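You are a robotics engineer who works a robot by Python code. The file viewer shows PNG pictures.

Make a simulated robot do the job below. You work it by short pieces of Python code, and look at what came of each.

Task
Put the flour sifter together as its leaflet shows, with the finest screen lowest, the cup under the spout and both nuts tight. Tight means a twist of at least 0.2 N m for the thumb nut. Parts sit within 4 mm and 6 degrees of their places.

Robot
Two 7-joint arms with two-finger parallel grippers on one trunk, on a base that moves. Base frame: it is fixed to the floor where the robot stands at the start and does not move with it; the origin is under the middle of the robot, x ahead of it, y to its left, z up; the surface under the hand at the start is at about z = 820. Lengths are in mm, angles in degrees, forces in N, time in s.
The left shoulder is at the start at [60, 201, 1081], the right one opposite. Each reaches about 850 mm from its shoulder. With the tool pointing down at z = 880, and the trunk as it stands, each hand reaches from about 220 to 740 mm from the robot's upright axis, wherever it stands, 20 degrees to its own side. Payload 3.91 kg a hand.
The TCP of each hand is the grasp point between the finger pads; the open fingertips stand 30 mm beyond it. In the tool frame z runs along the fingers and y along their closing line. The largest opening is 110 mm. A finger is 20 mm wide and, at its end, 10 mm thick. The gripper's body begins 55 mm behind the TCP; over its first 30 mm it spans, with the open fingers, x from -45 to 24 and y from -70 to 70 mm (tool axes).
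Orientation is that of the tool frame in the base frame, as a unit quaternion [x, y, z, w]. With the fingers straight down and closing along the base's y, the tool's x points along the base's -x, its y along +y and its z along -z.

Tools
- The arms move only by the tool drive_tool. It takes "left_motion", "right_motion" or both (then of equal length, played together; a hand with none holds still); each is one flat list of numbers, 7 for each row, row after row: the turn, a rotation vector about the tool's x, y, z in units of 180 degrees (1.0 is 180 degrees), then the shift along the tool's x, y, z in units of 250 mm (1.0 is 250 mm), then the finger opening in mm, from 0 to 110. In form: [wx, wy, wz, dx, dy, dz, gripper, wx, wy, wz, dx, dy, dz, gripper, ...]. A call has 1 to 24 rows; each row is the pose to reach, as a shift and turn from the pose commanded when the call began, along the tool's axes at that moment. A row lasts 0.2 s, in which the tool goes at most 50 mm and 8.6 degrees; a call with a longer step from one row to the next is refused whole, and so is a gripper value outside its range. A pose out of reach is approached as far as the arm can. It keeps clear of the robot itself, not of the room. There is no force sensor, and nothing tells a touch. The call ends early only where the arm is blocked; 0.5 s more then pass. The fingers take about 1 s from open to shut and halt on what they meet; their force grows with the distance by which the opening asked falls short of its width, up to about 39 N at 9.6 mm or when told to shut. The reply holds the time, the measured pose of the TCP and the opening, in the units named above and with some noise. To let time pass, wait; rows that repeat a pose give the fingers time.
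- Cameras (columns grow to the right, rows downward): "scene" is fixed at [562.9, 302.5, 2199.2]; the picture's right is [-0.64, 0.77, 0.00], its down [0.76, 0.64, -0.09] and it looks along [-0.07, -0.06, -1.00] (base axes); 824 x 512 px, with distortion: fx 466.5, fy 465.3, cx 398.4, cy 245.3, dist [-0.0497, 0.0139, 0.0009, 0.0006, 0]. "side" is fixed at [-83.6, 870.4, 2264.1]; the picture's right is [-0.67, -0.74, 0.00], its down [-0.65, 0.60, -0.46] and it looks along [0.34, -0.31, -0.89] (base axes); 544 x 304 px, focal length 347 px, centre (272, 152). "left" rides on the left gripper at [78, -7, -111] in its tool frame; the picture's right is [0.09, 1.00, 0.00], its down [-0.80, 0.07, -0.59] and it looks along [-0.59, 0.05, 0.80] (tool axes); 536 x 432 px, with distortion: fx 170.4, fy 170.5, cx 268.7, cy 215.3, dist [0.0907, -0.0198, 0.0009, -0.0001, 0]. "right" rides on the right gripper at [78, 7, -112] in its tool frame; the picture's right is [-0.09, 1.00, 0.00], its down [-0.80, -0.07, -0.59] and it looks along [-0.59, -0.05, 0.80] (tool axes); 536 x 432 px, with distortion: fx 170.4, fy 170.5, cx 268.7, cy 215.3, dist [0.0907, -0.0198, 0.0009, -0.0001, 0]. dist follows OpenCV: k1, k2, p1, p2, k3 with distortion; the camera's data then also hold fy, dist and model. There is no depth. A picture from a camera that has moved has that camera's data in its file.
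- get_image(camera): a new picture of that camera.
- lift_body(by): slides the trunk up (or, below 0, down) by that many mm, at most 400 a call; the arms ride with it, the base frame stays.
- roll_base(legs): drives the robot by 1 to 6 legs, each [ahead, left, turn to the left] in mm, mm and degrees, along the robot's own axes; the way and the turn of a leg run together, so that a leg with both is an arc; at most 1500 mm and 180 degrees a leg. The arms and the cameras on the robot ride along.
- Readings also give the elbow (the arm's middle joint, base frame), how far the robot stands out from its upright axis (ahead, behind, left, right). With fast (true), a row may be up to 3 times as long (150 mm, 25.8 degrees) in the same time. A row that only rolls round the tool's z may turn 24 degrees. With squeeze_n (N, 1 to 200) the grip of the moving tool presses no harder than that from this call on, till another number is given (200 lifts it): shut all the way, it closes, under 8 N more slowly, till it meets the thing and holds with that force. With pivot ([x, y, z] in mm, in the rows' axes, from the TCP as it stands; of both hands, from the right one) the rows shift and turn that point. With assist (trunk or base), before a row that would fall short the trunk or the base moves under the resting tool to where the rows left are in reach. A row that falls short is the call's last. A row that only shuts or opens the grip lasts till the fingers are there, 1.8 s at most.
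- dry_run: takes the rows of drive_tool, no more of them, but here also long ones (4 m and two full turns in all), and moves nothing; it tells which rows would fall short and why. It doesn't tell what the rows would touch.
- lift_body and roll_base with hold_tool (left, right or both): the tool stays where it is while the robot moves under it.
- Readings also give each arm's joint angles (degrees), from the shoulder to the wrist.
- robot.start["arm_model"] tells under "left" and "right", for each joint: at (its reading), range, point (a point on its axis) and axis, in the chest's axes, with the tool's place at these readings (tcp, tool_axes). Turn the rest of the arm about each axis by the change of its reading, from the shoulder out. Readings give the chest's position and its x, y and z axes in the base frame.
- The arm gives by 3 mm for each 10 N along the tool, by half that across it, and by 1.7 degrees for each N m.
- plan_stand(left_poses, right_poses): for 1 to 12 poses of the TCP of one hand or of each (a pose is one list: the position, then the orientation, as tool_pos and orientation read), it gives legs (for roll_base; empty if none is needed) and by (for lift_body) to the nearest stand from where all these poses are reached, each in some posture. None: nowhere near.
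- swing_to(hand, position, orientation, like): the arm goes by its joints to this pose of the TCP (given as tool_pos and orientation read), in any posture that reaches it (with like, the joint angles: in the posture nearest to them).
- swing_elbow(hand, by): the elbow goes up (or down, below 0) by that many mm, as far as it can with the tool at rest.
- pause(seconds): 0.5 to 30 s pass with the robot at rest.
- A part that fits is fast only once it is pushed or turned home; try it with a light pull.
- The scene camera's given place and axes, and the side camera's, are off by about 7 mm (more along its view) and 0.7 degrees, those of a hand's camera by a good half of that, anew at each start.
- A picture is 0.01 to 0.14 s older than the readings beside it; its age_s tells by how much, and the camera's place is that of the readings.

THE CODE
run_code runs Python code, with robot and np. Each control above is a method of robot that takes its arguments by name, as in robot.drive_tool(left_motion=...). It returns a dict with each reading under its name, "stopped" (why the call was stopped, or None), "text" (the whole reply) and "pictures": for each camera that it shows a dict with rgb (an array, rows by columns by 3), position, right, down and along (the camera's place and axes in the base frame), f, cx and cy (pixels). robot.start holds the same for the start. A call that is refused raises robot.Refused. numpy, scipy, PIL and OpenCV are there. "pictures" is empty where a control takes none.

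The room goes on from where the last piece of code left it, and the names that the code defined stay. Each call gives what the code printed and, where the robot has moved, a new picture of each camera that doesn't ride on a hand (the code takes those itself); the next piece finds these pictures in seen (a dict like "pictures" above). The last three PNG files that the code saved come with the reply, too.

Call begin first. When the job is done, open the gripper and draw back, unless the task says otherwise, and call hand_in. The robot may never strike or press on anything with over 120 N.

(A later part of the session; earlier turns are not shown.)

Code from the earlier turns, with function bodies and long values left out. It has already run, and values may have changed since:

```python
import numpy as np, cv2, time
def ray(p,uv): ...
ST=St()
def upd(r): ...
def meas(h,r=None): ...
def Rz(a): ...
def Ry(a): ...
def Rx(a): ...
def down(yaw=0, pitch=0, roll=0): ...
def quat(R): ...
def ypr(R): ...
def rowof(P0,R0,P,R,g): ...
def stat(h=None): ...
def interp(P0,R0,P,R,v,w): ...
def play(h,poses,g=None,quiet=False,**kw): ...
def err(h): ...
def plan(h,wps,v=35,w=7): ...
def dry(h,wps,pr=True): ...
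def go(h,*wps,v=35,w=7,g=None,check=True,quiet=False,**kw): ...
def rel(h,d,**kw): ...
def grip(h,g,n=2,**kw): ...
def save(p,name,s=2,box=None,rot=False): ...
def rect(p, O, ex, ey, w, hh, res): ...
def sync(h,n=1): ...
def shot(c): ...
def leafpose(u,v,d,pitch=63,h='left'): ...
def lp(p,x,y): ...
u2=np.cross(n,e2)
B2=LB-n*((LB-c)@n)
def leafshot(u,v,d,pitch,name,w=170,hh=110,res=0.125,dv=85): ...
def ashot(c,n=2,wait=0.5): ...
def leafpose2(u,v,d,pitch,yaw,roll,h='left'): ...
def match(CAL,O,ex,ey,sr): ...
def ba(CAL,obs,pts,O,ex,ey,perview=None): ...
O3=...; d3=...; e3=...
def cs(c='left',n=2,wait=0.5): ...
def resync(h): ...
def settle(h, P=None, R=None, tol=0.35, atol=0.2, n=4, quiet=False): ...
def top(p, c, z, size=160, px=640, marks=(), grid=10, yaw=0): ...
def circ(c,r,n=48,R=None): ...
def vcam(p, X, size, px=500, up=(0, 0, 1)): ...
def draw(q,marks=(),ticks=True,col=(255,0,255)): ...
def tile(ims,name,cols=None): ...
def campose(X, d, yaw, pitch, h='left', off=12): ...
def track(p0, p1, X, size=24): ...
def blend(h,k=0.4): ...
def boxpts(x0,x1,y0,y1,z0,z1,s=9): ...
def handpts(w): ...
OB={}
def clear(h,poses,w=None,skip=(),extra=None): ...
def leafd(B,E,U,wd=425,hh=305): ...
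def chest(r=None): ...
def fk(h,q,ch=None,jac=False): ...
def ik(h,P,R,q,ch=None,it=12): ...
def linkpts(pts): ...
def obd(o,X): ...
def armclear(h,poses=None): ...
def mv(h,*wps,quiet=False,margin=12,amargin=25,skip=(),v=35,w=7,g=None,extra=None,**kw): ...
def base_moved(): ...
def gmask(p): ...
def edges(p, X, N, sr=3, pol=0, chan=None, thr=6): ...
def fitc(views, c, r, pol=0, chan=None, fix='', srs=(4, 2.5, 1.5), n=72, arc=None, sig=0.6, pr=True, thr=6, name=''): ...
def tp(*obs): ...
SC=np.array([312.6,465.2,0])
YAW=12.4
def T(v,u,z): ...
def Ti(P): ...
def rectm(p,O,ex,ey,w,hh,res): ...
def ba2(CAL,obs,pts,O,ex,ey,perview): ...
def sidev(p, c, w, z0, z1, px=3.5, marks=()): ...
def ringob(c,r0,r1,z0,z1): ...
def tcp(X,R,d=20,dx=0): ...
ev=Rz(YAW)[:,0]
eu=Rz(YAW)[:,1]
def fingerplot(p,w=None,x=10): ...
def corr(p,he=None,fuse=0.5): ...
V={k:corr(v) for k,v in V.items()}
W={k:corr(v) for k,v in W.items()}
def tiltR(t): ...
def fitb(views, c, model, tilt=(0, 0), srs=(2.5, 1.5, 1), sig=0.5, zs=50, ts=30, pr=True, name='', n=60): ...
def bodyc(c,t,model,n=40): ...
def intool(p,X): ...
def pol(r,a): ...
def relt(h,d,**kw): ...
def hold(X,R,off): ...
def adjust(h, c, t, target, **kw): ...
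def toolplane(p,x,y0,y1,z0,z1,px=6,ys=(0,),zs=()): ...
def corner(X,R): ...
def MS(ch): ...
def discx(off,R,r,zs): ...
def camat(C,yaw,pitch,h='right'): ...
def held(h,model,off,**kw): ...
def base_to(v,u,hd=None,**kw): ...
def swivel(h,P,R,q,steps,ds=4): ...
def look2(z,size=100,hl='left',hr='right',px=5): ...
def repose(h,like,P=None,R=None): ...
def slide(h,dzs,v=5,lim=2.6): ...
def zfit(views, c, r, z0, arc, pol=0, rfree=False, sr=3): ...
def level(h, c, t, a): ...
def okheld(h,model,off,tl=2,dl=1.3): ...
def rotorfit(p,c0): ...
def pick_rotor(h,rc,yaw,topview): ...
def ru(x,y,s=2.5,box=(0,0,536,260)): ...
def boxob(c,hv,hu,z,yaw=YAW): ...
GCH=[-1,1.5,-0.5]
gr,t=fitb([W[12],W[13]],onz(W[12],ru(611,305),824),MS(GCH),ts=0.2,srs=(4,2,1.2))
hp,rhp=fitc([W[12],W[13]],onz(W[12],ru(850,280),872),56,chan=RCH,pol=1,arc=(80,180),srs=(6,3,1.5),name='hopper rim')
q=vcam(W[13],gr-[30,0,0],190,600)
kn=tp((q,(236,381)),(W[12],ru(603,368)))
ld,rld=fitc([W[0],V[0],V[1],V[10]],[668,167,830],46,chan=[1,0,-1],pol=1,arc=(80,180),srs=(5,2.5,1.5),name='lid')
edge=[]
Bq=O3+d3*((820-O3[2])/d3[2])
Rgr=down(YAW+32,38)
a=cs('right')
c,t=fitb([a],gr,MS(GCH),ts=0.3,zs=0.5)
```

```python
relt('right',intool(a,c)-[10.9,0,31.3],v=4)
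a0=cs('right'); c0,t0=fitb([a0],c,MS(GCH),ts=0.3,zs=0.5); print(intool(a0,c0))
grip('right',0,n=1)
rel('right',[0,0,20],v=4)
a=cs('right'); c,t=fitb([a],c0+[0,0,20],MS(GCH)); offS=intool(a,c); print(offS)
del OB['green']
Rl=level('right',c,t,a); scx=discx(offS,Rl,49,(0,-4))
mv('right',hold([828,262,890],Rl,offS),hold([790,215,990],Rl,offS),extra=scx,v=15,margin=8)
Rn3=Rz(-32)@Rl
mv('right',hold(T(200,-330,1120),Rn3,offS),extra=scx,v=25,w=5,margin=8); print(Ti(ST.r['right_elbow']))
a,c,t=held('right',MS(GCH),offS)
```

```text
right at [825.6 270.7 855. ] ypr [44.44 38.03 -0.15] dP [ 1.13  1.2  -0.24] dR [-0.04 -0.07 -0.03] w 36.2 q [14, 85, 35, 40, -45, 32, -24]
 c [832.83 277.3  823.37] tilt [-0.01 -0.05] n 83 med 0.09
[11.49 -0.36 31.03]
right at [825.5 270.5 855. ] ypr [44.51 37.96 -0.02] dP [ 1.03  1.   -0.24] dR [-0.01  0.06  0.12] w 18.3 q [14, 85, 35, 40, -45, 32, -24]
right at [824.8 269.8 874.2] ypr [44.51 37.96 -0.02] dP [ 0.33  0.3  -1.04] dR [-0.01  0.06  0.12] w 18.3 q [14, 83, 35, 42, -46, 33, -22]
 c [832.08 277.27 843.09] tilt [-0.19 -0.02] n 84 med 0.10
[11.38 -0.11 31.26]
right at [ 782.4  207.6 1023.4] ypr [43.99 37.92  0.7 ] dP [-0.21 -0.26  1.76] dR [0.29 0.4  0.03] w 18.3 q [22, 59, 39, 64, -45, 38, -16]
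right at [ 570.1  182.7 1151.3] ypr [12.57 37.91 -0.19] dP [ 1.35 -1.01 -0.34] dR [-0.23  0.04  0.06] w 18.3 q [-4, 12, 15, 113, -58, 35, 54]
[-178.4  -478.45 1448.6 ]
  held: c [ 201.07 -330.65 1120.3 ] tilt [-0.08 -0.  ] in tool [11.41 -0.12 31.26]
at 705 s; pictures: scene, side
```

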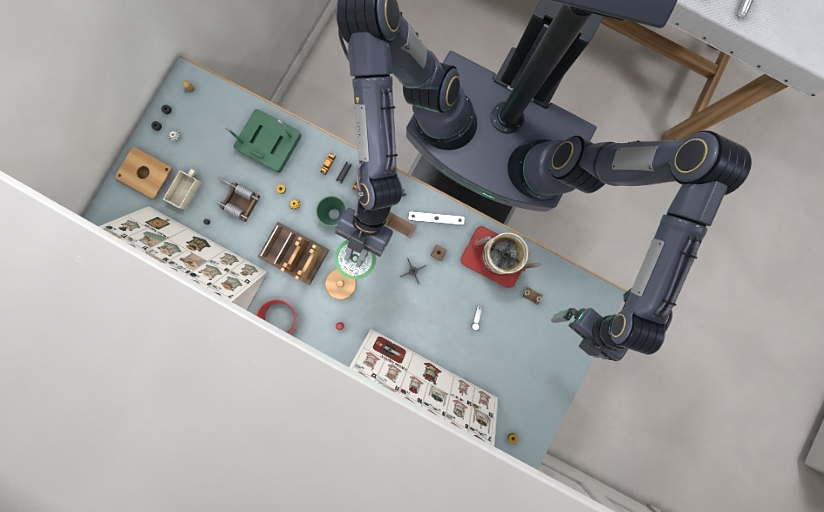

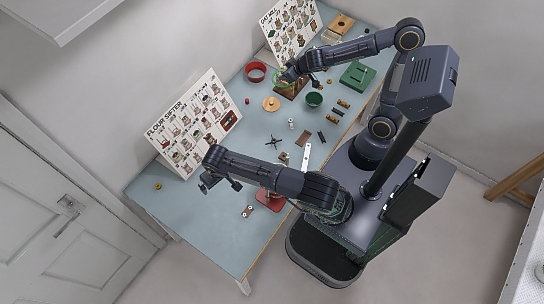

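```python
base_to(-460,160)
mv('left',camat(T(70,400,1150),-60,40,'left'),camat(T(70,290,1072),YAW-100,66,'left'))
mv('right',hold(T(-0.5,0,1110),Rn3,offS),extra=scx,v=12,margin=8); print(Ti(ST.r['right_elbow']))
a,c,t=held('right',MS(GCH),offS)
a,b,ims=look2(1075,110,'right','left',px=5); tile(ims,'a')
```

```text
legs [[-154.7, 322.4, 0.0]] None
base v,u [-465.18  151.22] hd 11.6
left P [ 170.5  957.8 1169.4] ypr [-0.22  9.87 -0.1 ] w 110.3 q [9.9, 4.6, -4.3, 95.7, -15.7, 66.3, -22.8]
right P [ 351.8  458.5 1151.9] ypr [11.94 38.03 -0.11] w 18.3 q [-4.1, 12.5, 15.4, 112.5, -58.1, 35.5, 53.7]
elbows [-370.42  474.61 1450.5 ] [-334.11 -157.94 1451.1 ]
left at [ 331.2  631.7 1097.9] ypr [-87.22  66.16  -0.27] dP [-0.06  0.95 -0.21] dR [-0.17  0.1   0.14] w 110.3 q [20, 50, 36, 84, 23, 59, -104]
right at [ 301.7  462.8 1142.3] ypr [12.44 38.02 -0.16] dP [-0.36 -0.15  0.66] dR [-0.18 -0.07 -0.05] w 18.3 q [-7, 7, 16, 122, -62, 35, 62]
[-365.24 -157.96 1454.5 ]
  held: c [  -0.23    0.74 1110.13] tilt [-0.16 -0.16] in tool [11.32 -0.08 31.48]
at 716 s; pictures: scene, side, a.png
```

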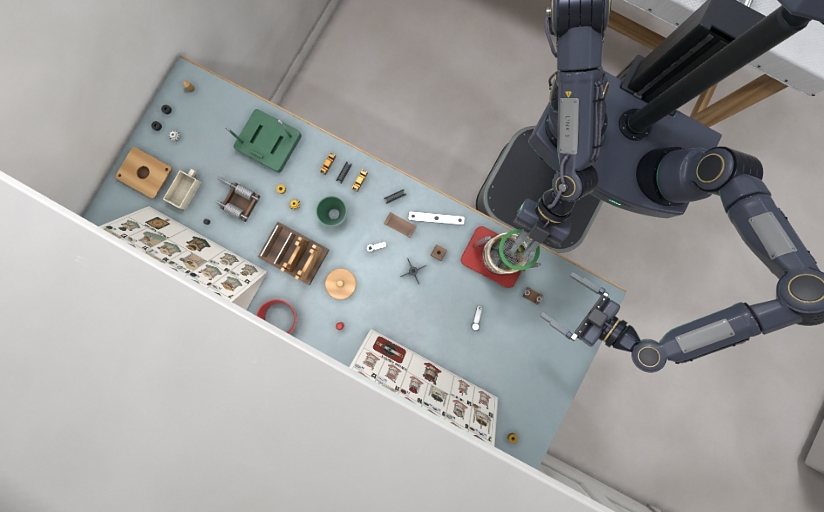

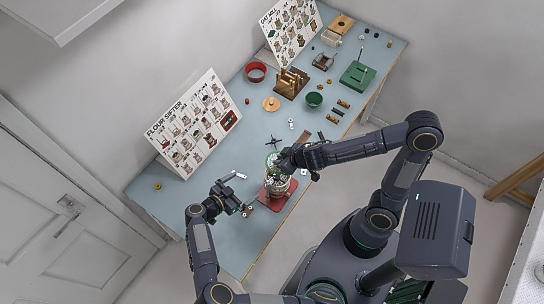

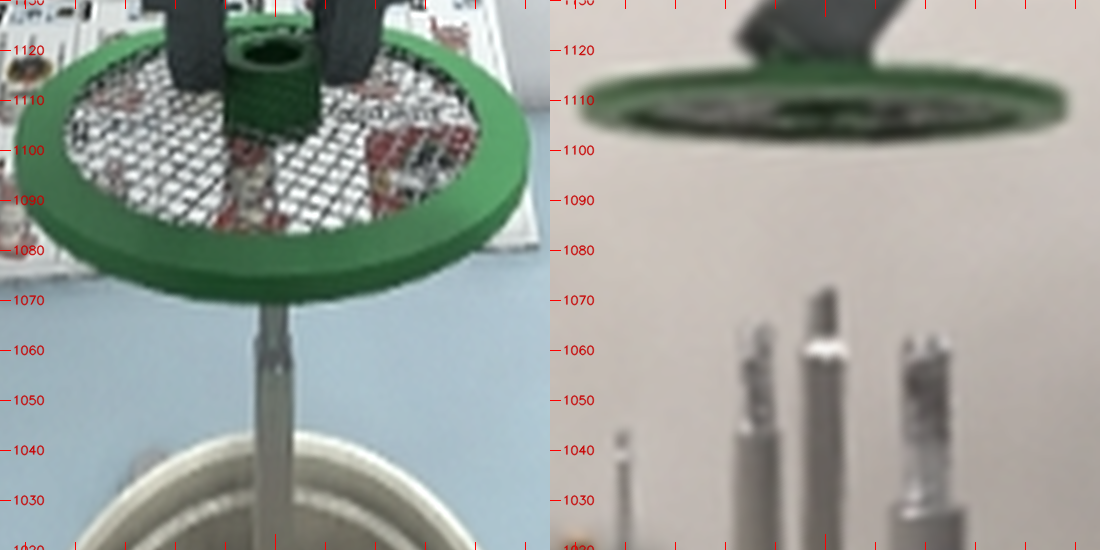

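```python
import inspect
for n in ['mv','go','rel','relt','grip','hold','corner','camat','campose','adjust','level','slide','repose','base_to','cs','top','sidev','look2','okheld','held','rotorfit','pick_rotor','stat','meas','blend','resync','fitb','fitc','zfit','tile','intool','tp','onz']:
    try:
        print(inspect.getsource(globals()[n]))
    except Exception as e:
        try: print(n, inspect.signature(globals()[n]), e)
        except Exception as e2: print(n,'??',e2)
print(OB)
```

```text
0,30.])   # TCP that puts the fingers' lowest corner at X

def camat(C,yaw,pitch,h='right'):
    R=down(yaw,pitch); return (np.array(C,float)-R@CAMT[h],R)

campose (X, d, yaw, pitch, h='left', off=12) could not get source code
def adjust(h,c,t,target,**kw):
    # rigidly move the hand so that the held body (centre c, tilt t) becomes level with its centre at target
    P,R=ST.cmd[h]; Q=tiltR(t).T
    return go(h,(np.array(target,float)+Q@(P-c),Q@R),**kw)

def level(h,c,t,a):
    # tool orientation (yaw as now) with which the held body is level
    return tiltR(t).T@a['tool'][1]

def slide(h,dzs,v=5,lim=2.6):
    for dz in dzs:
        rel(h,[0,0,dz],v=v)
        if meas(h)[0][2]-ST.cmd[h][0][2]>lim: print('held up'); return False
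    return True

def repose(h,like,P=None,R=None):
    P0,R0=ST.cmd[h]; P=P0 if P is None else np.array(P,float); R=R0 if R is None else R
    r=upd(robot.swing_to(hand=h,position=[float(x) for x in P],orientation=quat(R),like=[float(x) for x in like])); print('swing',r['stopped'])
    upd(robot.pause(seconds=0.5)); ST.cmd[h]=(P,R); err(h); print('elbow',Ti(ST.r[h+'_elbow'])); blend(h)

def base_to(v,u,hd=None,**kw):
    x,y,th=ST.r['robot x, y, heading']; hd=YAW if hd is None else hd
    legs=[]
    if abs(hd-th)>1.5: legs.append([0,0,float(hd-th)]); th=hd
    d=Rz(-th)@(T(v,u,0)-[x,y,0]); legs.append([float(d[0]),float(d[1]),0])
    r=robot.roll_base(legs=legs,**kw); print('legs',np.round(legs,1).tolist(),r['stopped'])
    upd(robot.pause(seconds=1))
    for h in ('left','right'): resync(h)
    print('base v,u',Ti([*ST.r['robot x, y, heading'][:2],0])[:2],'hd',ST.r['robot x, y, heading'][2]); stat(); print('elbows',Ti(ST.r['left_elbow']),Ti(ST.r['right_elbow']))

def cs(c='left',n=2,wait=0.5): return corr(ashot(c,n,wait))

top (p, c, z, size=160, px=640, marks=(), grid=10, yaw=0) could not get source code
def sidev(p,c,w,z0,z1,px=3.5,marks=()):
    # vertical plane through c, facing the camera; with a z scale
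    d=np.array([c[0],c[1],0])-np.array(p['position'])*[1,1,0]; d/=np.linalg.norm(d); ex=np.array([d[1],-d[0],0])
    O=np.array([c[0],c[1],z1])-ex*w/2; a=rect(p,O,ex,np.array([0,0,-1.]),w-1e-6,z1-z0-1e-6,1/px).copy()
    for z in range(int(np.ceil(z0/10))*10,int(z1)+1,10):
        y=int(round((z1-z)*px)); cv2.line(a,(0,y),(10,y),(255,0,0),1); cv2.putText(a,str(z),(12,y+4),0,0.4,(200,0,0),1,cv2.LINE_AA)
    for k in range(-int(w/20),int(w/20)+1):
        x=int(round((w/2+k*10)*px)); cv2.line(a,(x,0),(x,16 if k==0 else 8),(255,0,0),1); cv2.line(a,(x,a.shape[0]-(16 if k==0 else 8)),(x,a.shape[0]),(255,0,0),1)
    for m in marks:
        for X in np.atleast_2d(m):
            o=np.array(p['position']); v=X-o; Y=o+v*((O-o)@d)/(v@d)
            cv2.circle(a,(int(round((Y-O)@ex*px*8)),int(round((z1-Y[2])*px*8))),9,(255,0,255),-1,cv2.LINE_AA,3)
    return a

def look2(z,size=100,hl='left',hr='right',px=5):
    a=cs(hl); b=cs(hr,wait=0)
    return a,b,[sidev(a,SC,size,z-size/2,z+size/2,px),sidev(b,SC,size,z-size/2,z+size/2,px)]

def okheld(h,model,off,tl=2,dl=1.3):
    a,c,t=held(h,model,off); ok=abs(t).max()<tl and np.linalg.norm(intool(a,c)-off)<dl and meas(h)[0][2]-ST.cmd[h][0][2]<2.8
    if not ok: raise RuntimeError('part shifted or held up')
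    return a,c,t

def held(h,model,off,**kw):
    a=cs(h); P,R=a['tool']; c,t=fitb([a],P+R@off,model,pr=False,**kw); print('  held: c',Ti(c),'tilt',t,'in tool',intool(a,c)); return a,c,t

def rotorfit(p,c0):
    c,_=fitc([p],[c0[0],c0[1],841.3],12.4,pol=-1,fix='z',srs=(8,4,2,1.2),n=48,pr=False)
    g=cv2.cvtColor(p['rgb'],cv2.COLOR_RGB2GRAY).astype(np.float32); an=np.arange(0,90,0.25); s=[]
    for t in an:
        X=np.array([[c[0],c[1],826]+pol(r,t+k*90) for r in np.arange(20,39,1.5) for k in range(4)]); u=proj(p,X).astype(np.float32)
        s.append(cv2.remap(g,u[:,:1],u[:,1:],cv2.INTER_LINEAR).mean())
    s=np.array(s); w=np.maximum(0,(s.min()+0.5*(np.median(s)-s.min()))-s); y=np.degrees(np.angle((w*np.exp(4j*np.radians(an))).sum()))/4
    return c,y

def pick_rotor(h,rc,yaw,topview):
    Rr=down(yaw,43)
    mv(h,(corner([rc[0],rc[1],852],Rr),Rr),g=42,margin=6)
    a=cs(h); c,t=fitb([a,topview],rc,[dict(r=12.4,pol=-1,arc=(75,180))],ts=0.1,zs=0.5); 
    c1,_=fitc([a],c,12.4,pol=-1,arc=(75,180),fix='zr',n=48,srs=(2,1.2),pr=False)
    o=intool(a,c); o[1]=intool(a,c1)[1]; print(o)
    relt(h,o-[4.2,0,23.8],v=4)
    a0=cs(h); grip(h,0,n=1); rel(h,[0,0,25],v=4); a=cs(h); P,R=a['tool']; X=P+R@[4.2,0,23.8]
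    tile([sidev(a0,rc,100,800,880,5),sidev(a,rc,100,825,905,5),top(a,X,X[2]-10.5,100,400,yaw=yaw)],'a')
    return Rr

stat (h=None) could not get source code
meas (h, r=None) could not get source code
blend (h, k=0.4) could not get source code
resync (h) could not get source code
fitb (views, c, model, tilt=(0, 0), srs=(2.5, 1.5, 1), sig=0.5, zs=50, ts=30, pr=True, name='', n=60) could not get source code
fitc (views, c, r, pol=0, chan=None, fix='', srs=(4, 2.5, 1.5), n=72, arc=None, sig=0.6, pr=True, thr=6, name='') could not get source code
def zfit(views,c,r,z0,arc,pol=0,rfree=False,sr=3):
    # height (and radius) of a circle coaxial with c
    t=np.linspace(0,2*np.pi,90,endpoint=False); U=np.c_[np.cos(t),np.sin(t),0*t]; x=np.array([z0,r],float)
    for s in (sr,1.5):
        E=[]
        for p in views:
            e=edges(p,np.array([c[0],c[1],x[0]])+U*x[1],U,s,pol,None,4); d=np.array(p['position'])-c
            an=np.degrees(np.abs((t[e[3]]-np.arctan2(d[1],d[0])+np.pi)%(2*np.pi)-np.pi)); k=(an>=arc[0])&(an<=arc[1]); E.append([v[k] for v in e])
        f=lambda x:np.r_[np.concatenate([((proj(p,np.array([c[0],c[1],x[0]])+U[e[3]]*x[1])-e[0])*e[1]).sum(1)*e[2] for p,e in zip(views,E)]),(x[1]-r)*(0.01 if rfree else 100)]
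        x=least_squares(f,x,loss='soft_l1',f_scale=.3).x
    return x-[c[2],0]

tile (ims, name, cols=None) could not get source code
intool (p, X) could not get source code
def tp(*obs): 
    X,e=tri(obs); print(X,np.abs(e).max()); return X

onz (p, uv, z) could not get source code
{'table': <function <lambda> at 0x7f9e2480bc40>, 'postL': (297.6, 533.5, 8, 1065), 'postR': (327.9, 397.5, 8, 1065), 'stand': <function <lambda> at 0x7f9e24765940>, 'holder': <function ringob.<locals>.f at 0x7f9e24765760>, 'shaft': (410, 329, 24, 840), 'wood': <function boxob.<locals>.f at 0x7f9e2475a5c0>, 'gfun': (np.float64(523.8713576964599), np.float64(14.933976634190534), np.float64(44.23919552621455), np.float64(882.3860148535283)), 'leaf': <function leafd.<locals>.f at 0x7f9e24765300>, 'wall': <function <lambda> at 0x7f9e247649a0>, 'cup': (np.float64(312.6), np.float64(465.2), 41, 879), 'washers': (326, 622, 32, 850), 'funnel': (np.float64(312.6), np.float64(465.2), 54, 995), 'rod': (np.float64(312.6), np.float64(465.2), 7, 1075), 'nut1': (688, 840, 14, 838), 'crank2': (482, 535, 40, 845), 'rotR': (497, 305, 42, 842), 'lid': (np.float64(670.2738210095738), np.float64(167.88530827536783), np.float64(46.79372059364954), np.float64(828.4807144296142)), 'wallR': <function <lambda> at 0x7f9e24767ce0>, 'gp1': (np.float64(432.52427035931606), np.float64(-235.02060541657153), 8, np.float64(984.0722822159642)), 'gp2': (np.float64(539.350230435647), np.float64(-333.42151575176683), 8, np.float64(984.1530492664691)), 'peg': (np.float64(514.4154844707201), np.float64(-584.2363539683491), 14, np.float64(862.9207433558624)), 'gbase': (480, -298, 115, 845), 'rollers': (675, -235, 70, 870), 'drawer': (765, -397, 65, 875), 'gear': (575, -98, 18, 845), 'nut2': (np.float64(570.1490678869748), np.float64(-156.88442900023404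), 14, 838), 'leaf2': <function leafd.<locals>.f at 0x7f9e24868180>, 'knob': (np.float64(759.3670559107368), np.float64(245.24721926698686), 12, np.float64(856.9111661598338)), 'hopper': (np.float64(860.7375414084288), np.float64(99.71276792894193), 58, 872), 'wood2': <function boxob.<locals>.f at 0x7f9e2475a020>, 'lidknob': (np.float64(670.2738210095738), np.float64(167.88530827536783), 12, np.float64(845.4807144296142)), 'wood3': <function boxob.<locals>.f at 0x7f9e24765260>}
at 716 s; pictures: none, as the robot has not moved
```

```python
stat()
a,c,t=okheld('right',MS(GCH),offS)
```

```text
left P [ 331.2  631.8 1097.9] ypr [-87.44  66.1   -0.21] w 110.3 q [20.1, 50.4, 36.0, 84.0, 22.7, 58.7, -104.3]
right P [ 302.3  463.7 1141.7] ypr [12.44 38.02 -0.16] w 18.3 q [-7.3, 7.4, 16.0, 121.8, -61.7, 35.1, 62.1]
  held: c [  -0.34    0.71 1110.18] tilt [-0.12 -0.12] in tool [11.37 -0.09 31.38]
at 716 s; pictures: scene, side
```

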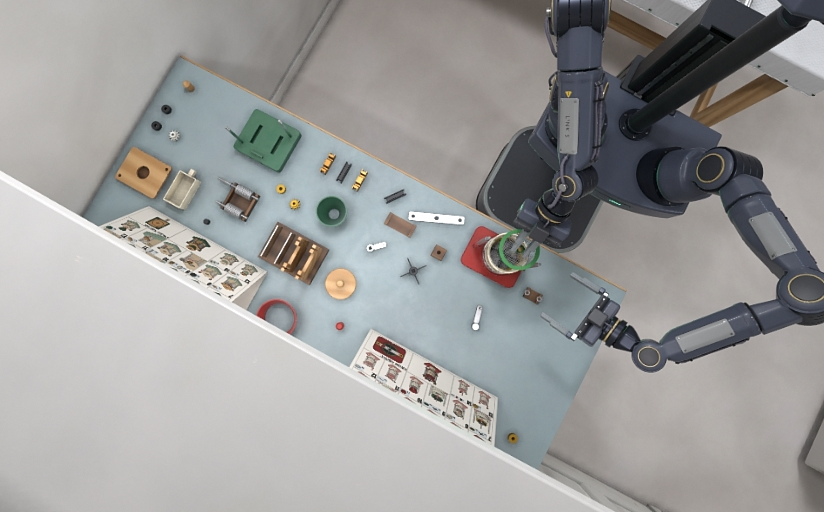

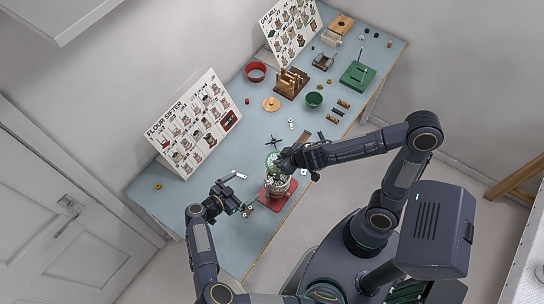

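```python
rel('right',[0,0,-27],v=8)
a,b,ims=look2(1075,100)
c,t=fitb([b],b['tool'][0]+b['tool'][1]@offS,MS(GCH),pr=False); print(Ti(c),t,intool(b,c))
tile(ims,'a')
```

```text
right at [ 301.5  463.3 1114.1] ypr [12.44 38.02 -0.16] dP [-0.42  0.41 -0.8 ] dR [-0.11 -0.04 -0.03] w 18.3 q [-8, 10, 14, 124, -70, 32, 71]
[  -0.32    0.   1082.62] [-0.02 -0.15] [11.34 -0.1  31.45]
at 718 s; pictures: scene, side, a.png
```

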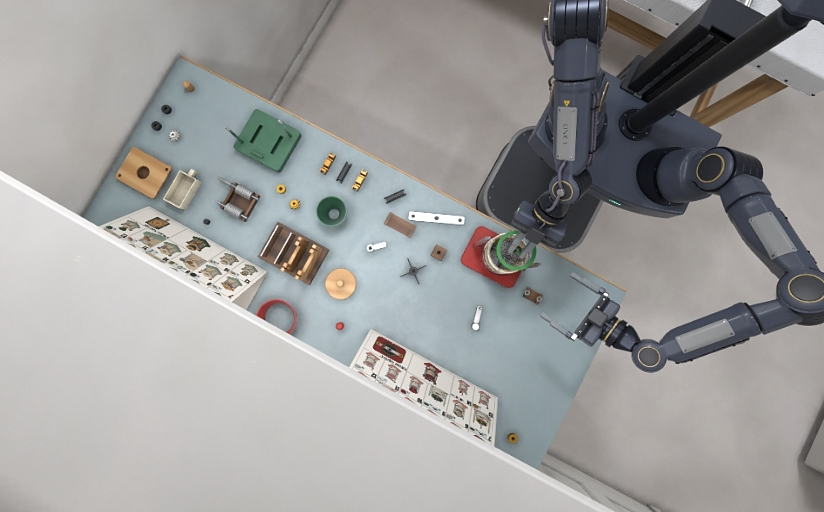

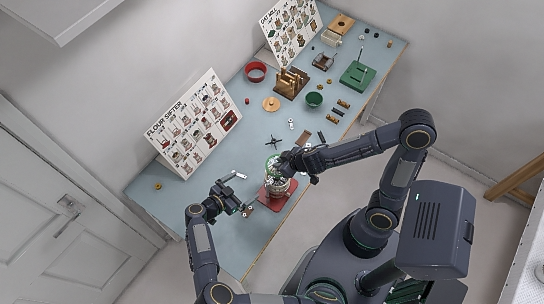

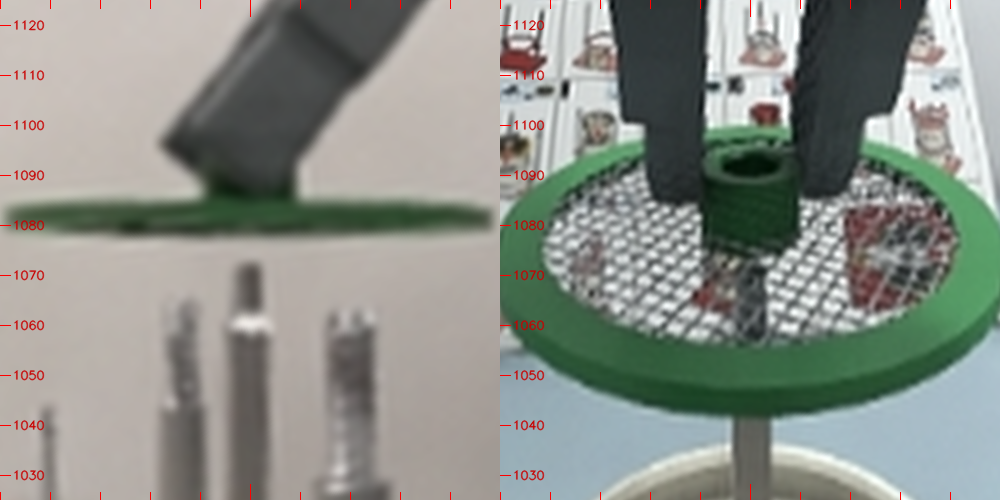

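```python
rel('right',0.5*ev-0.3*eu+[0,0,-14],v=4); okheld('right',MS(GCH),offS)
rel('right',[0,0,-12],v=3); okheld('right',MS(GCH),offS)
rel('right',[0,0,-12],v=4); okheld('right',MS(GCH),offS)
a,b,ims=look2(1045,100); tile(ims,'a')
```

```text
right at [ 302.4  462.6 1101.2] ypr [12.44 38.02 -0.16] dP [-0.07 -0.11  0.3 ] dR [-0.11 -0.04 -0.03] w 18.3 q [-8, 12, 13, 126, -75, 30, 75]
  held: c [   0.06   -0.89 1070.08] tilt [-0.08 -0.05] in tool [11.39 -0.03 31.35]
right at [ 302.8  462.2 1089.1] ypr [12.44 38.02 -0.16] dP [ 0.33 -0.51  0.2 ] dR [-0.11 -0.04 -0.03] w 18.3 q [-8, 14, 12, 126, -80, 30, 80]
  held: c [   0.04   -0.09 1057.05] tilt [-0.09 -0.12] in tool [11.32 -0.02 31.51]
right at [ 300.7  462.8 1076.4] ypr [12.44 38.02 -0.16] dP [-1.77  0.09 -0.5 ] dR [-0.11 -0.04 -0.03] w 18.3 q [-8, 15, 11, 128, -86, 29, 86]
  held: c [  -1.75   -0.07 1044.02] tilt [-0.12 -0.12] in tool [11.3  -0.07 31.54]
at 723 s; pictures: scene, side, a.png
```

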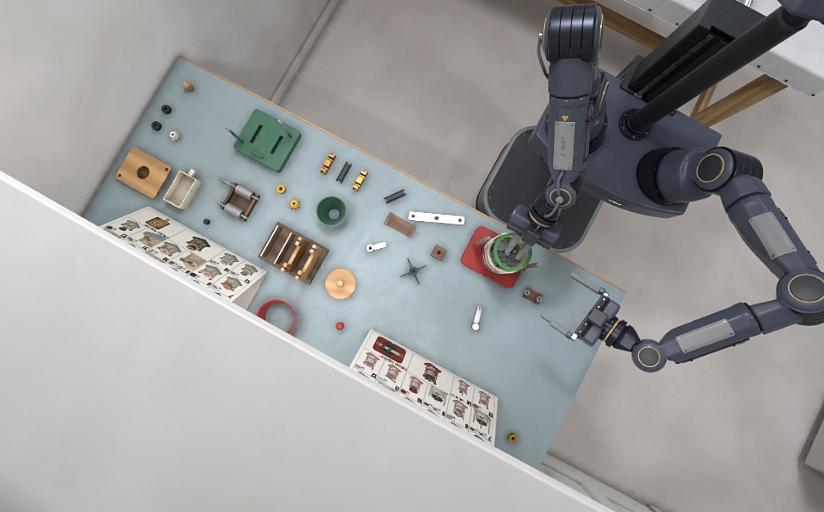

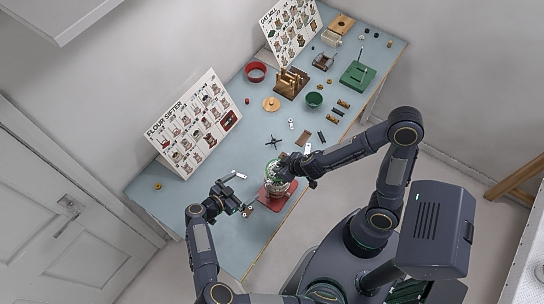

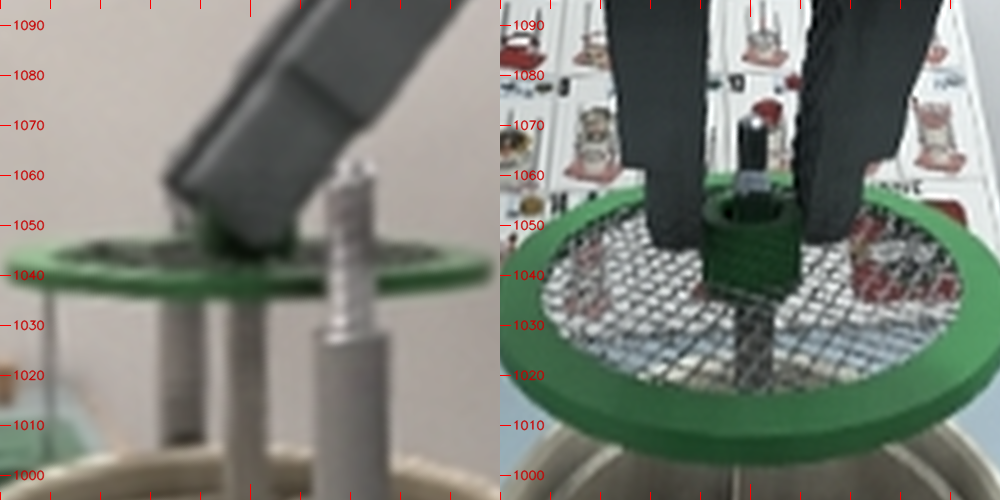

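```python
mv('left',camat(T(70,280,1065),YAW-100,50,'left'))
if slide('right',[-14,-14,-13],v=5): a,c,t=okheld('right',MS(GCH),offS)
a,b,ims=look2(1000,130,px=4); tile(ims,'a')
```

```text
left at [ 333.3  619.5 1053.9] ypr [-88.01  49.87   0.32] dP [-0.2   0.56  0.5 ] dR [ 0.14 -0.2  -0.16] w 110.3 q [10, 49, 27, 85, 12, 53, -97]
right at [ 302.6  462.6 1062.3] ypr [12.44 38.02 -0.16] dP [ 0.13 -0.11 -0.6 ] dR [-0.11 -0.04 -0.03] w 18.3 q [-8, 18, 10, 128, -92, 28, 92]
right at [ 303.3  462.9 1049. ] ypr [12.3  38.03 -0.11] dP [0.83 0.19 0.1 ] dR [-0.07 -0.04 -0.14] w 18.3 q [-8, 20, 9, 129, -98, 28, 98]
right at [ 302.2  462.7 1036.7] ypr [12.44 38.02 -0.16] dP [-0.27 -0.01  0.8 ] dR [-0.11 -0.04 -0.03] w 18.3 q [-7, 22, 9, 130, -104, 28, 104]
  held: c [  -0.32    0.48 1004.91] tilt [-0.23 -0.05] in tool [11.35 -0.08 31.27]
at 729 s; pictures: scene, side, a.png
```

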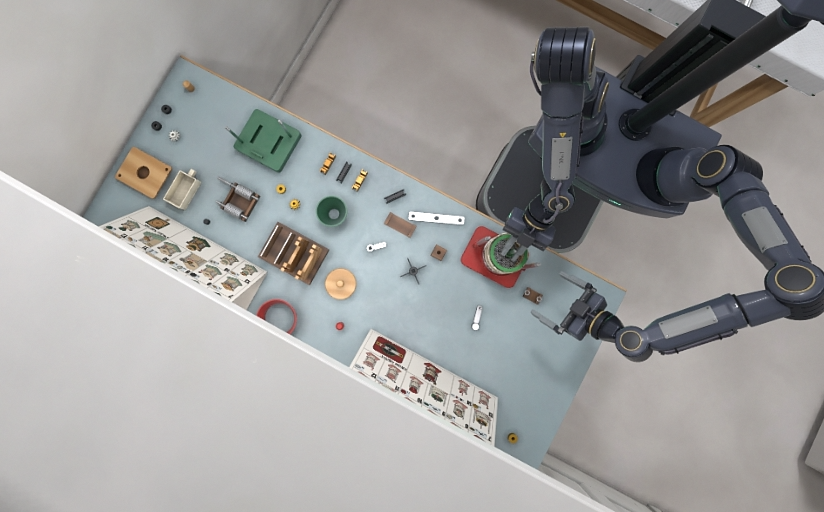

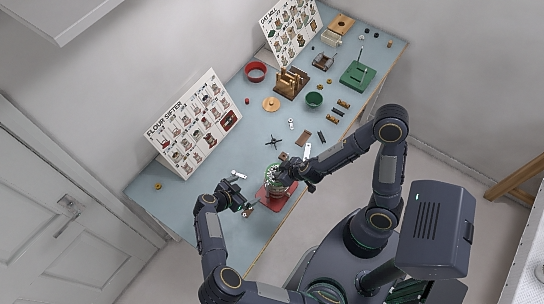

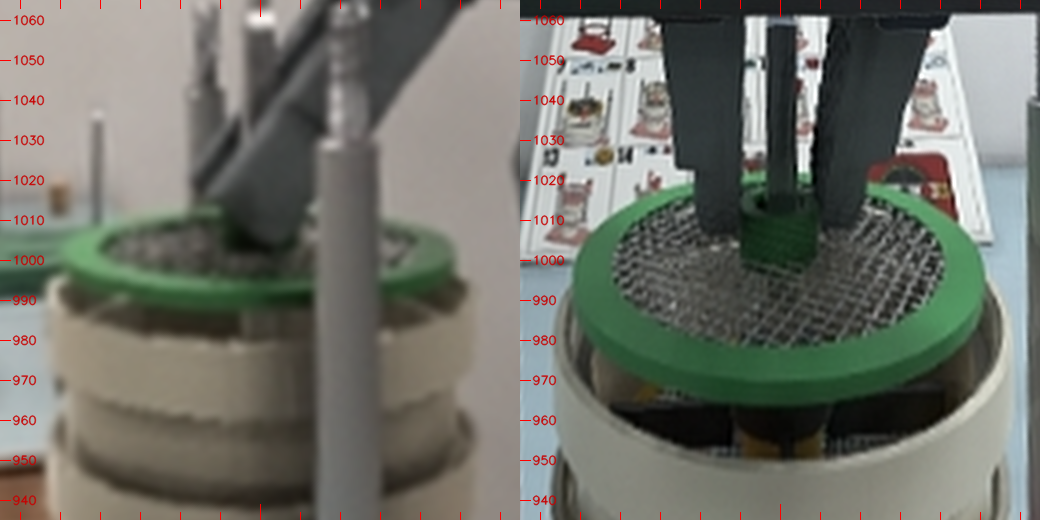

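```python
rel('right',-0.6*ev-0.6*eu+[0,0,-5],v=3); okheld('right',MS(GCH),offS)
rel('right',[0,0,-5],v=2); okheld('right',MS(GCH),offS)
rel('right',[0,0,-5.5],v=2); a,c,t=held('right',MS(GCH),offS)
a,b,ims=look2(1000,130,px=4); tile(ims,'a'); print(Ti(ST.cmd['right'][0]+ST.cmd['right'][1]@offS))
```

```text
right at [ 300.7  462.8 1030.6] ypr [12.3  38.03 -0.11] dP [-1.31  0.81 -0.3 ] dR [-0.07 -0.04 -0.14] w 18.3 q [-7, 23, 9, 130, -107, 29, 106]
  held: c [ -1.59  -0.34 999.57] tilt [-0.15 -0.11] in tool [11.3  -0.07 31.4 ]
right at [ 301.1  462.6 1025.4] ypr [12.3  38.03 -0.11] dP [-0.91  0.61 -0.5 ] dR [-0.07 -0.04 -0.14] w 18.3 q [-6, 24, 9, 130, -109, 29, 108]
  held: c [ -1.49  -0.31 993.75] tilt [-0.11 -0.01] in tool [11.33 -0.09 31.31]
right at [ 302.1  460.8 1020.8] ypr [12.44 38.02 -0.16] dP [ 0.09 -1.19  0.4 ] dR [-0.11 -0.04 -0.03] w 18.3 q [-6, 24, 10, 130, -112, 29, 110]
  held: c [ -0.69  -0.96 988.95] tilt [-0.06 -0.01] in tool [11.2  -0.11 31.47]
[ -0.75  -0.98 988.77]
at 733 s; pictures: scene, side, a.png
```

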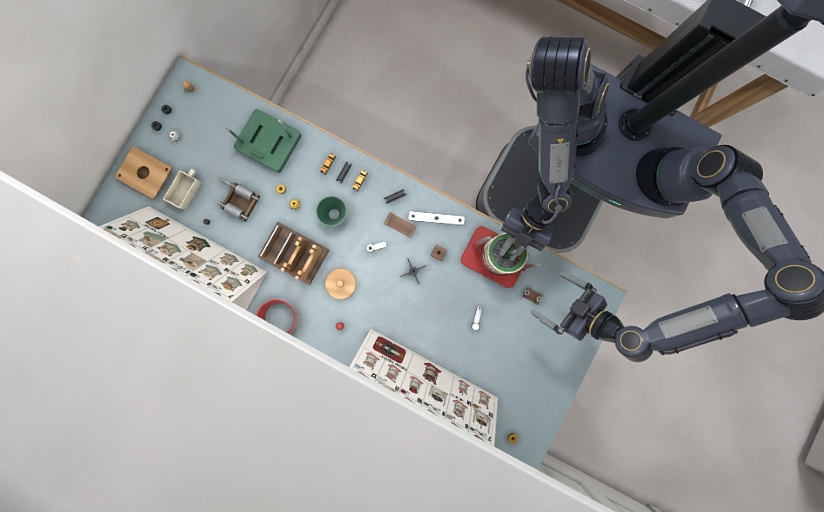

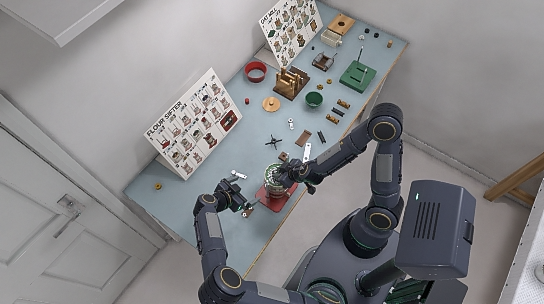

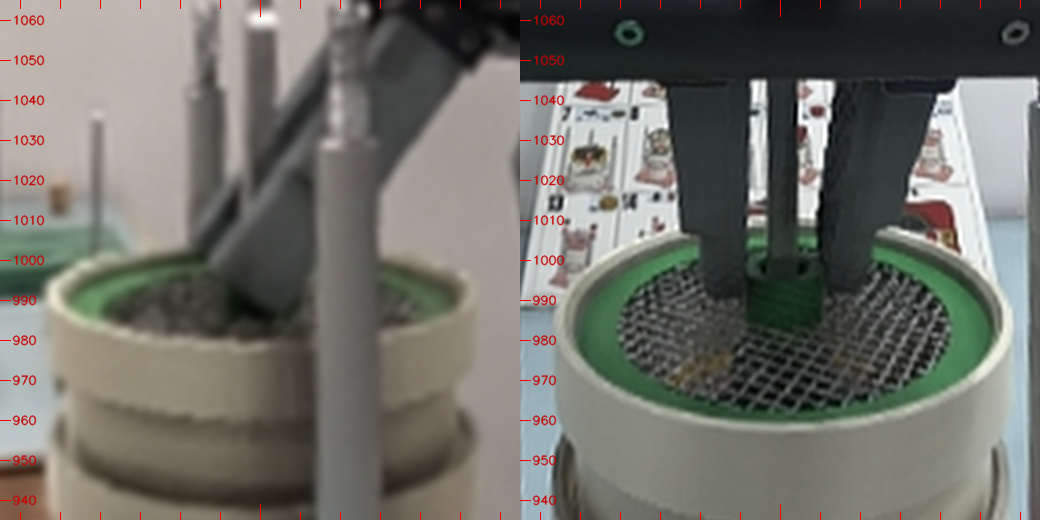

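```python
rel('right',[0,0,-1],v=2)
grip('right',34)
P,R=ST.cmd['right']; go('right',(P-R[:,2]*35+[0,0,10],R),v=10)
b=cs('right'); c,t=fitb([b],T(-1,-1,987),[dict(r=MS(GCH)[i]['r'],**{k:v for k,v in MS(GCH)[i].items() if k!='r'}) for i in range(len(MS(GCH)))],pr=False); print(Ti(c),t)
print(MS(GCH))
tile([top(b,SC,987,140,560,yaw=YAW)],'a')
P,R=ST.cmd['right']; go('right',(P-R[:,2]*60+[0,0,50],R),v=25)
```

```text
right at [ 300.2  461.7 1019.3] ypr [12.44 38.02 -0.16] dP [-1.81 -0.29 -0.1 ] dR [-0.11 -0.04 -0.03] w 18.3 q [-5, 25, 10, 131, -112, 29, 111]
right at [ 301.8  462.7 1018.4] ypr [12.44 38.02 -0.16] dP [-0.21  0.71 -1.  ] dR [-0.11 -0.04 -0.03] w 34.2 q [-6, 25, 10, 131, -112, 30, 111]
right at [ 281.5  459.2 1058.3] ypr [12.44 38.02 -0.16] dP [0.54 1.82 1.32] dR [-0.11 -0.04 -0.03] w 34.2 q [-9, 16, 10, 133, -96, 29, 97]
[ -0.9   -0.38 988.06] [-0.32  0.15]
[{'r': 48.3, 'pol': 1, 'chan': [-1, 1.5, -0.5], 'arc': (50, 180)}, {'r': 39.9, 'pol': -1, 'chan': [-1, 1.5, -0.5]}, {'r': 10, 'dz': 10.2, 'pol': 1, 'chan': [-1, 1.5, -0.5], 'arc': (80, 180)}]
right at [ 243.2  449.3 1152.4] ypr [12.44 38.02 -0.16] dP [-1.67 -0.17 -1.86] dR [-0.11 -0.04 -0.03] w 34.2 q [-12, -3, 16, 130, -56, 38, 61]
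at 739 s; pictures: scene, side, a.png
```

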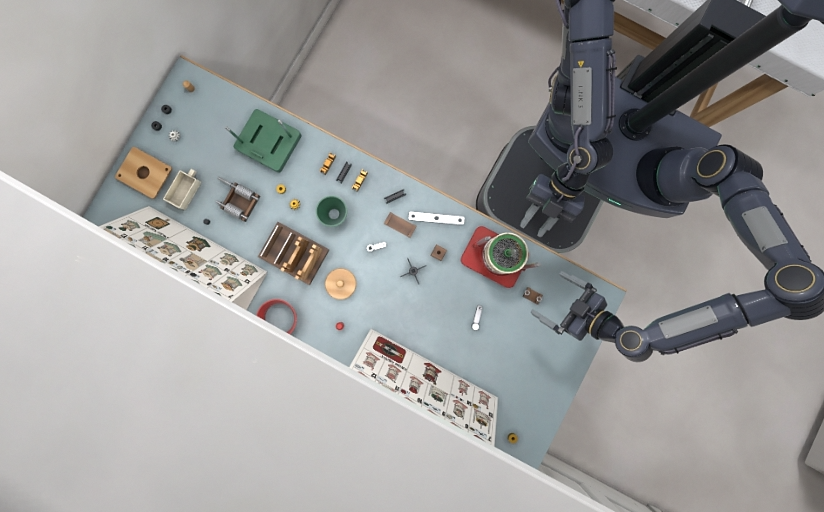

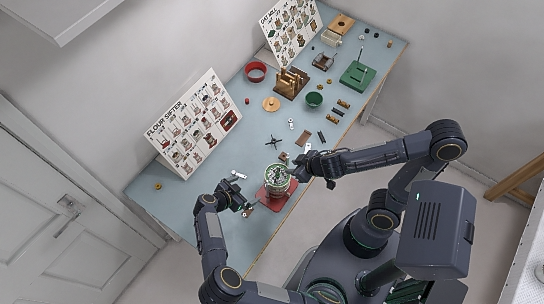

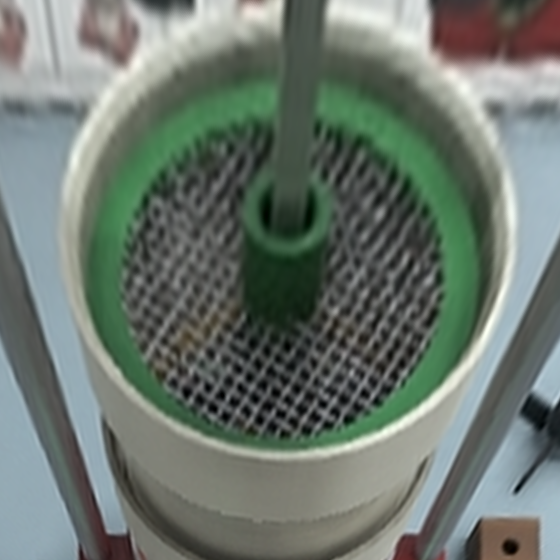

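```python
R=ST.cmd['right'][1]
mv('right',(T(-60,-170,1130),R))
mv('right',campose([497,305,835],190,YAW,0,'right',off=3))
tv=cs('right'); rc,ry=rotorfit(tv,[497,305]); print(rc,ry,Ti(rc))
tile([top(tv,rc,831,120,600,yaw=YAW),tv['rgb']],'a')
```

```text
right at [ 287.8  286.2 1130.2] ypr [12.3  38.03 -0.11] dP [-2.7  -0.08  0.2 ] dR [-0.07 -0.04 -0.14] w 34.2 q [-5, -9, -18, 127, -26, 22, -1]
right at [565.7 314.6 911.3] ypr [12.52  0.02  0.23] dP [ 0.73  1.82 -1.44] dR [0.23 0.02 0.12] w 34.2 q [10, 76, -14, 24, -6, 76, -13]
[500.8  307.47 841.3 ] -26.392349902407965 [ 149.94 -194.46  841.3 ]
Traceback (most recent call last):
  File "code132", line 5, in <module>
    tile([top(tv,rc,831,120,600,yaw=YAW),tv['rgb']],'a')
    ~~~~^^^^^^^^^^^^^^^^^^^^^^^^^^^^^^^^^^^^^^^^^^^^^^^^
ValueError: all the input array dimensions except for the concatenation axis must match exactly, but along dimension 0, the array at index 0 has size 600 and the array at index 1 has size 432
at 745 s; pictures: scene, side
```

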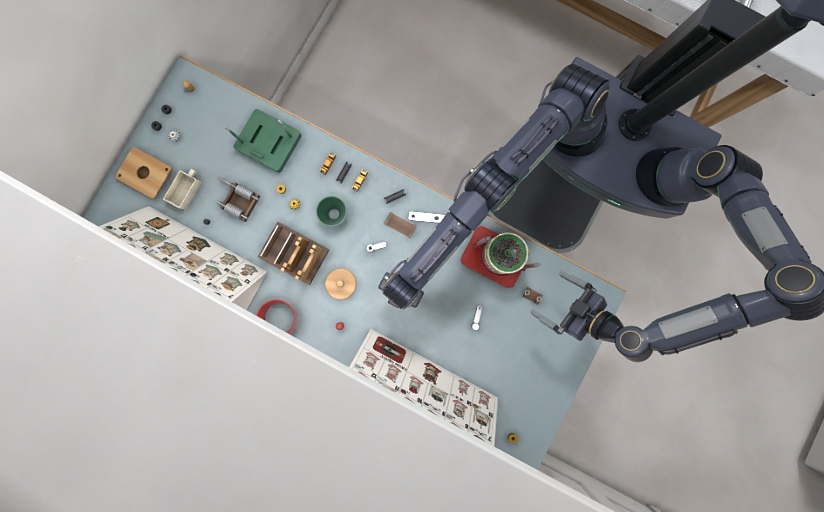

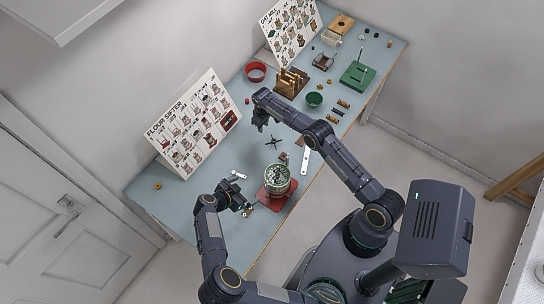

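```python
tile([top(tv,rc,826,120,432,yaw=ry),tv['rgb']],'a')
for yw in (ry,ry+90):
    Rr=down(yw,43); P=corner([rc[0],rc[1],831],Rr)
    try: print(yw,clear(P,Rr,42))
    except Exception as e: print(e)
```

```text
matmul: Input operand 1 does not have enough dimensions (has 0, gufunc core with signature (n?,k),(k,m?)->(n?,m?) requires 1)
matmul: Input operand 1 does not have enough dimensions (has 0, gufunc core with signature (n?,k),(k,m?)->(n?,m?) requires 1)
at 745 s; pictures: a.png
```

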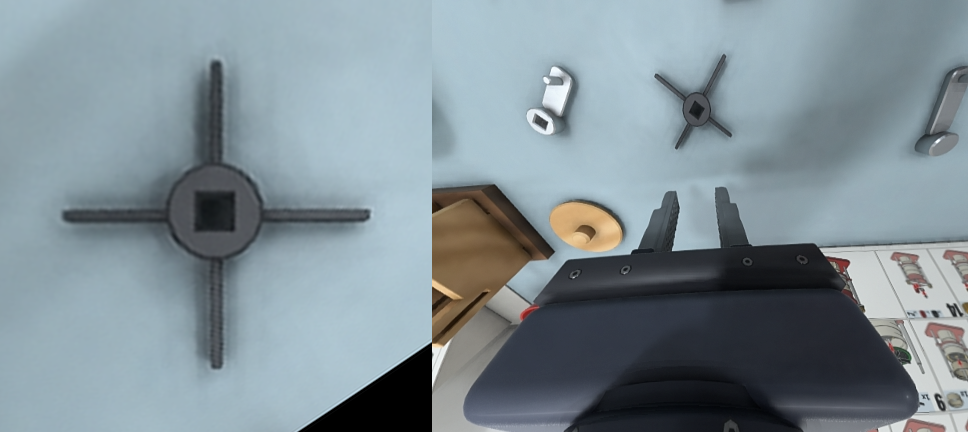

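```python
OB['rotR']=(rc[0],rc[1],42,842)
for yw in (ry,ry+90,ry+75,ry+60,ry+25):
    Rr=down(yw,43); P=corner([rc[0],rc[1],833],Rr)
    try: print(round(yw),clear('right',[(P,Rr)],42,skip=('rotR','table')),armclear('right',[(P,Rr)]))
    except Exception as e: print(e)
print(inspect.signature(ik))
```

```text
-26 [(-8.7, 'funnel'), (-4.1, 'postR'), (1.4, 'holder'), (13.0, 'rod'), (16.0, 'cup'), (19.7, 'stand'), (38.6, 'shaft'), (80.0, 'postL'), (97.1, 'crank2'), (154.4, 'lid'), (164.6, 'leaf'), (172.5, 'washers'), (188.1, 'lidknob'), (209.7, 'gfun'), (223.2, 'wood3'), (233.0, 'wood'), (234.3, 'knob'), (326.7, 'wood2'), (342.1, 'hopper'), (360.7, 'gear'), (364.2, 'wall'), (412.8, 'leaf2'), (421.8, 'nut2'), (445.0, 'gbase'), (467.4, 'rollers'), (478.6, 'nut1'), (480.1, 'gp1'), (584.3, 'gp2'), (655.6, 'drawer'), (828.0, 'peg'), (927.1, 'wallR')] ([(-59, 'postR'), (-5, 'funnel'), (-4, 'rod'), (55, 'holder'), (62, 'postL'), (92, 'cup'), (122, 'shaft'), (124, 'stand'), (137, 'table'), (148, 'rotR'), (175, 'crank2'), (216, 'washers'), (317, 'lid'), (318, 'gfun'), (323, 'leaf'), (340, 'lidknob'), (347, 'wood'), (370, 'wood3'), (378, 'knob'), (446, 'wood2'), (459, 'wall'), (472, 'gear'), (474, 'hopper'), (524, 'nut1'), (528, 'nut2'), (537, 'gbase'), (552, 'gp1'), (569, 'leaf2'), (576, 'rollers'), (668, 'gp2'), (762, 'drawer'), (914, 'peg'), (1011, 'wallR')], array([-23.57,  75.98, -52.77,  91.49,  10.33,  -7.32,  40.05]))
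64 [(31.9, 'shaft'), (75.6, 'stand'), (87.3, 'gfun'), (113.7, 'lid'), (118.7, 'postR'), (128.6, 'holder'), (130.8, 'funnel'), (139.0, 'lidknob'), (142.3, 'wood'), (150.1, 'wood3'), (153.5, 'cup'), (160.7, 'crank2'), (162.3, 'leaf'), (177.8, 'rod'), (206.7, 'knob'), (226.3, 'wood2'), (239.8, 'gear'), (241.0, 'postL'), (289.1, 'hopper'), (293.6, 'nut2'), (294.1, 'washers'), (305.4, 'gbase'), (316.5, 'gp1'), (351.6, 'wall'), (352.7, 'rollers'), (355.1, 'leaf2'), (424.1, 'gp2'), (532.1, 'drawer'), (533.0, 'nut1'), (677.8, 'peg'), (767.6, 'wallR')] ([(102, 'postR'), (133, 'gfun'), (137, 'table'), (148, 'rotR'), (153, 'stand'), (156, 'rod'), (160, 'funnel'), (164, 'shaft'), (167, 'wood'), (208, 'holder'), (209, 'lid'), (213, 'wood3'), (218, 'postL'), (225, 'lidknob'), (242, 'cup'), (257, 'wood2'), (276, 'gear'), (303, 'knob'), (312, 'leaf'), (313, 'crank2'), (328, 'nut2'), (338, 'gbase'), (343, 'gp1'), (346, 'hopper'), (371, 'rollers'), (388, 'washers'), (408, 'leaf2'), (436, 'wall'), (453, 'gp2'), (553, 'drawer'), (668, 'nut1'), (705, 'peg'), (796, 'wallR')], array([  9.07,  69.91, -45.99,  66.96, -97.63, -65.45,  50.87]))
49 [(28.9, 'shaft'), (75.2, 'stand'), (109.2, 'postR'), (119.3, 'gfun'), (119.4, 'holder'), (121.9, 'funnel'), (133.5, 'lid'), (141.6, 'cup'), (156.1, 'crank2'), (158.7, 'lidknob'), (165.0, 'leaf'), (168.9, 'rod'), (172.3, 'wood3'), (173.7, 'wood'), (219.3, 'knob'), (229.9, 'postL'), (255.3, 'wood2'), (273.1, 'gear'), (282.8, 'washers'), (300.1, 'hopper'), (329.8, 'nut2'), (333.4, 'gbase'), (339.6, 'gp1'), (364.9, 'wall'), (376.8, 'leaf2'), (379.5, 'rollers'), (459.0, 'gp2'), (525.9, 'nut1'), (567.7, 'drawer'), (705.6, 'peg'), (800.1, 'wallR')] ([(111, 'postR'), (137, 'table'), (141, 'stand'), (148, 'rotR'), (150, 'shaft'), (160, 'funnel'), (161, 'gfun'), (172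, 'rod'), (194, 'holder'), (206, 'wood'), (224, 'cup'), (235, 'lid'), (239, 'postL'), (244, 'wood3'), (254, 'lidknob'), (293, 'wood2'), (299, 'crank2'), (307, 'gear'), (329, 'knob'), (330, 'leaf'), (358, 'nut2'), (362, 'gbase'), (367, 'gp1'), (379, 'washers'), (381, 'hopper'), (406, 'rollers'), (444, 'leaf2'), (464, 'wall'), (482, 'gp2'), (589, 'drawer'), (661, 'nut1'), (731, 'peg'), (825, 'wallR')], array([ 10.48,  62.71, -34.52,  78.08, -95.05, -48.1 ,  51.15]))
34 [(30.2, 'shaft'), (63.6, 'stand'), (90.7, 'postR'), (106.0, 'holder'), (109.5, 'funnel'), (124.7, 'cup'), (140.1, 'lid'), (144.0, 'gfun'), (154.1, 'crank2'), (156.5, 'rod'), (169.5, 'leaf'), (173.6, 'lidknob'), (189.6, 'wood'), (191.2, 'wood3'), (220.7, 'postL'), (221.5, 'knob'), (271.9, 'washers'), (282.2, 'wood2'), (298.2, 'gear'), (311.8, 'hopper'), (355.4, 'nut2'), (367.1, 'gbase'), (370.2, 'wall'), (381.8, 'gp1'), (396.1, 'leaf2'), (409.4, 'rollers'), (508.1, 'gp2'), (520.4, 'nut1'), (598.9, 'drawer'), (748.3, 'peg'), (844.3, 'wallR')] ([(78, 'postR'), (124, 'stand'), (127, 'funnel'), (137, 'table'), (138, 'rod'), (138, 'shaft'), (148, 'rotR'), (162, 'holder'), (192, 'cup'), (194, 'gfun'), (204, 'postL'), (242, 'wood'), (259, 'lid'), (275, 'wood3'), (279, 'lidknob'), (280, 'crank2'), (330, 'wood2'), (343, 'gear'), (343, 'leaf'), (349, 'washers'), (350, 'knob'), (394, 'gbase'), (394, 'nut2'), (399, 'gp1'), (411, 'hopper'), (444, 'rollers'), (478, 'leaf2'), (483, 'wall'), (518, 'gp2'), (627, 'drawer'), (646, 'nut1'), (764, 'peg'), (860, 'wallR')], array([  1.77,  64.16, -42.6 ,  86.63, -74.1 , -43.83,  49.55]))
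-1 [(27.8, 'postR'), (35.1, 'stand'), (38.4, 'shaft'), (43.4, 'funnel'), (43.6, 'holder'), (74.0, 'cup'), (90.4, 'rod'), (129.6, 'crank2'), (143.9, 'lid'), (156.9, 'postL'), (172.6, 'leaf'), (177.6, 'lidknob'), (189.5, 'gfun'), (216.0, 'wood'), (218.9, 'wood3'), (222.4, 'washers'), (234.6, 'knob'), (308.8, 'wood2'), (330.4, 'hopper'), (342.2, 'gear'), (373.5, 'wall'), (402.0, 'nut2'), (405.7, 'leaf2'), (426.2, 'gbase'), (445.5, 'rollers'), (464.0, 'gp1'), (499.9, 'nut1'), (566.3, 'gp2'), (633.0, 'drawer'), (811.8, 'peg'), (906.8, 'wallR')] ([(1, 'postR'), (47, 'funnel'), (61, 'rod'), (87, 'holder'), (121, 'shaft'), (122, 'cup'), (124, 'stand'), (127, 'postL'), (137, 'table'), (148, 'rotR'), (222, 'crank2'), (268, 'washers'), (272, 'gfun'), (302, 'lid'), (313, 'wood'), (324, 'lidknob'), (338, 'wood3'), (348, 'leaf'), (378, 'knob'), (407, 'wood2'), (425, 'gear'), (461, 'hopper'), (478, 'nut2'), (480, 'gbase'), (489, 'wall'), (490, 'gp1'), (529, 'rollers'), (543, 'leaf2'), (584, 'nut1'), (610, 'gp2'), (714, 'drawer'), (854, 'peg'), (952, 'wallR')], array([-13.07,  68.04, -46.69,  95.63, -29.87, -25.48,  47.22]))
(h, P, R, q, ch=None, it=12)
at 745 s; pictures: none, as the robot has not moved
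```

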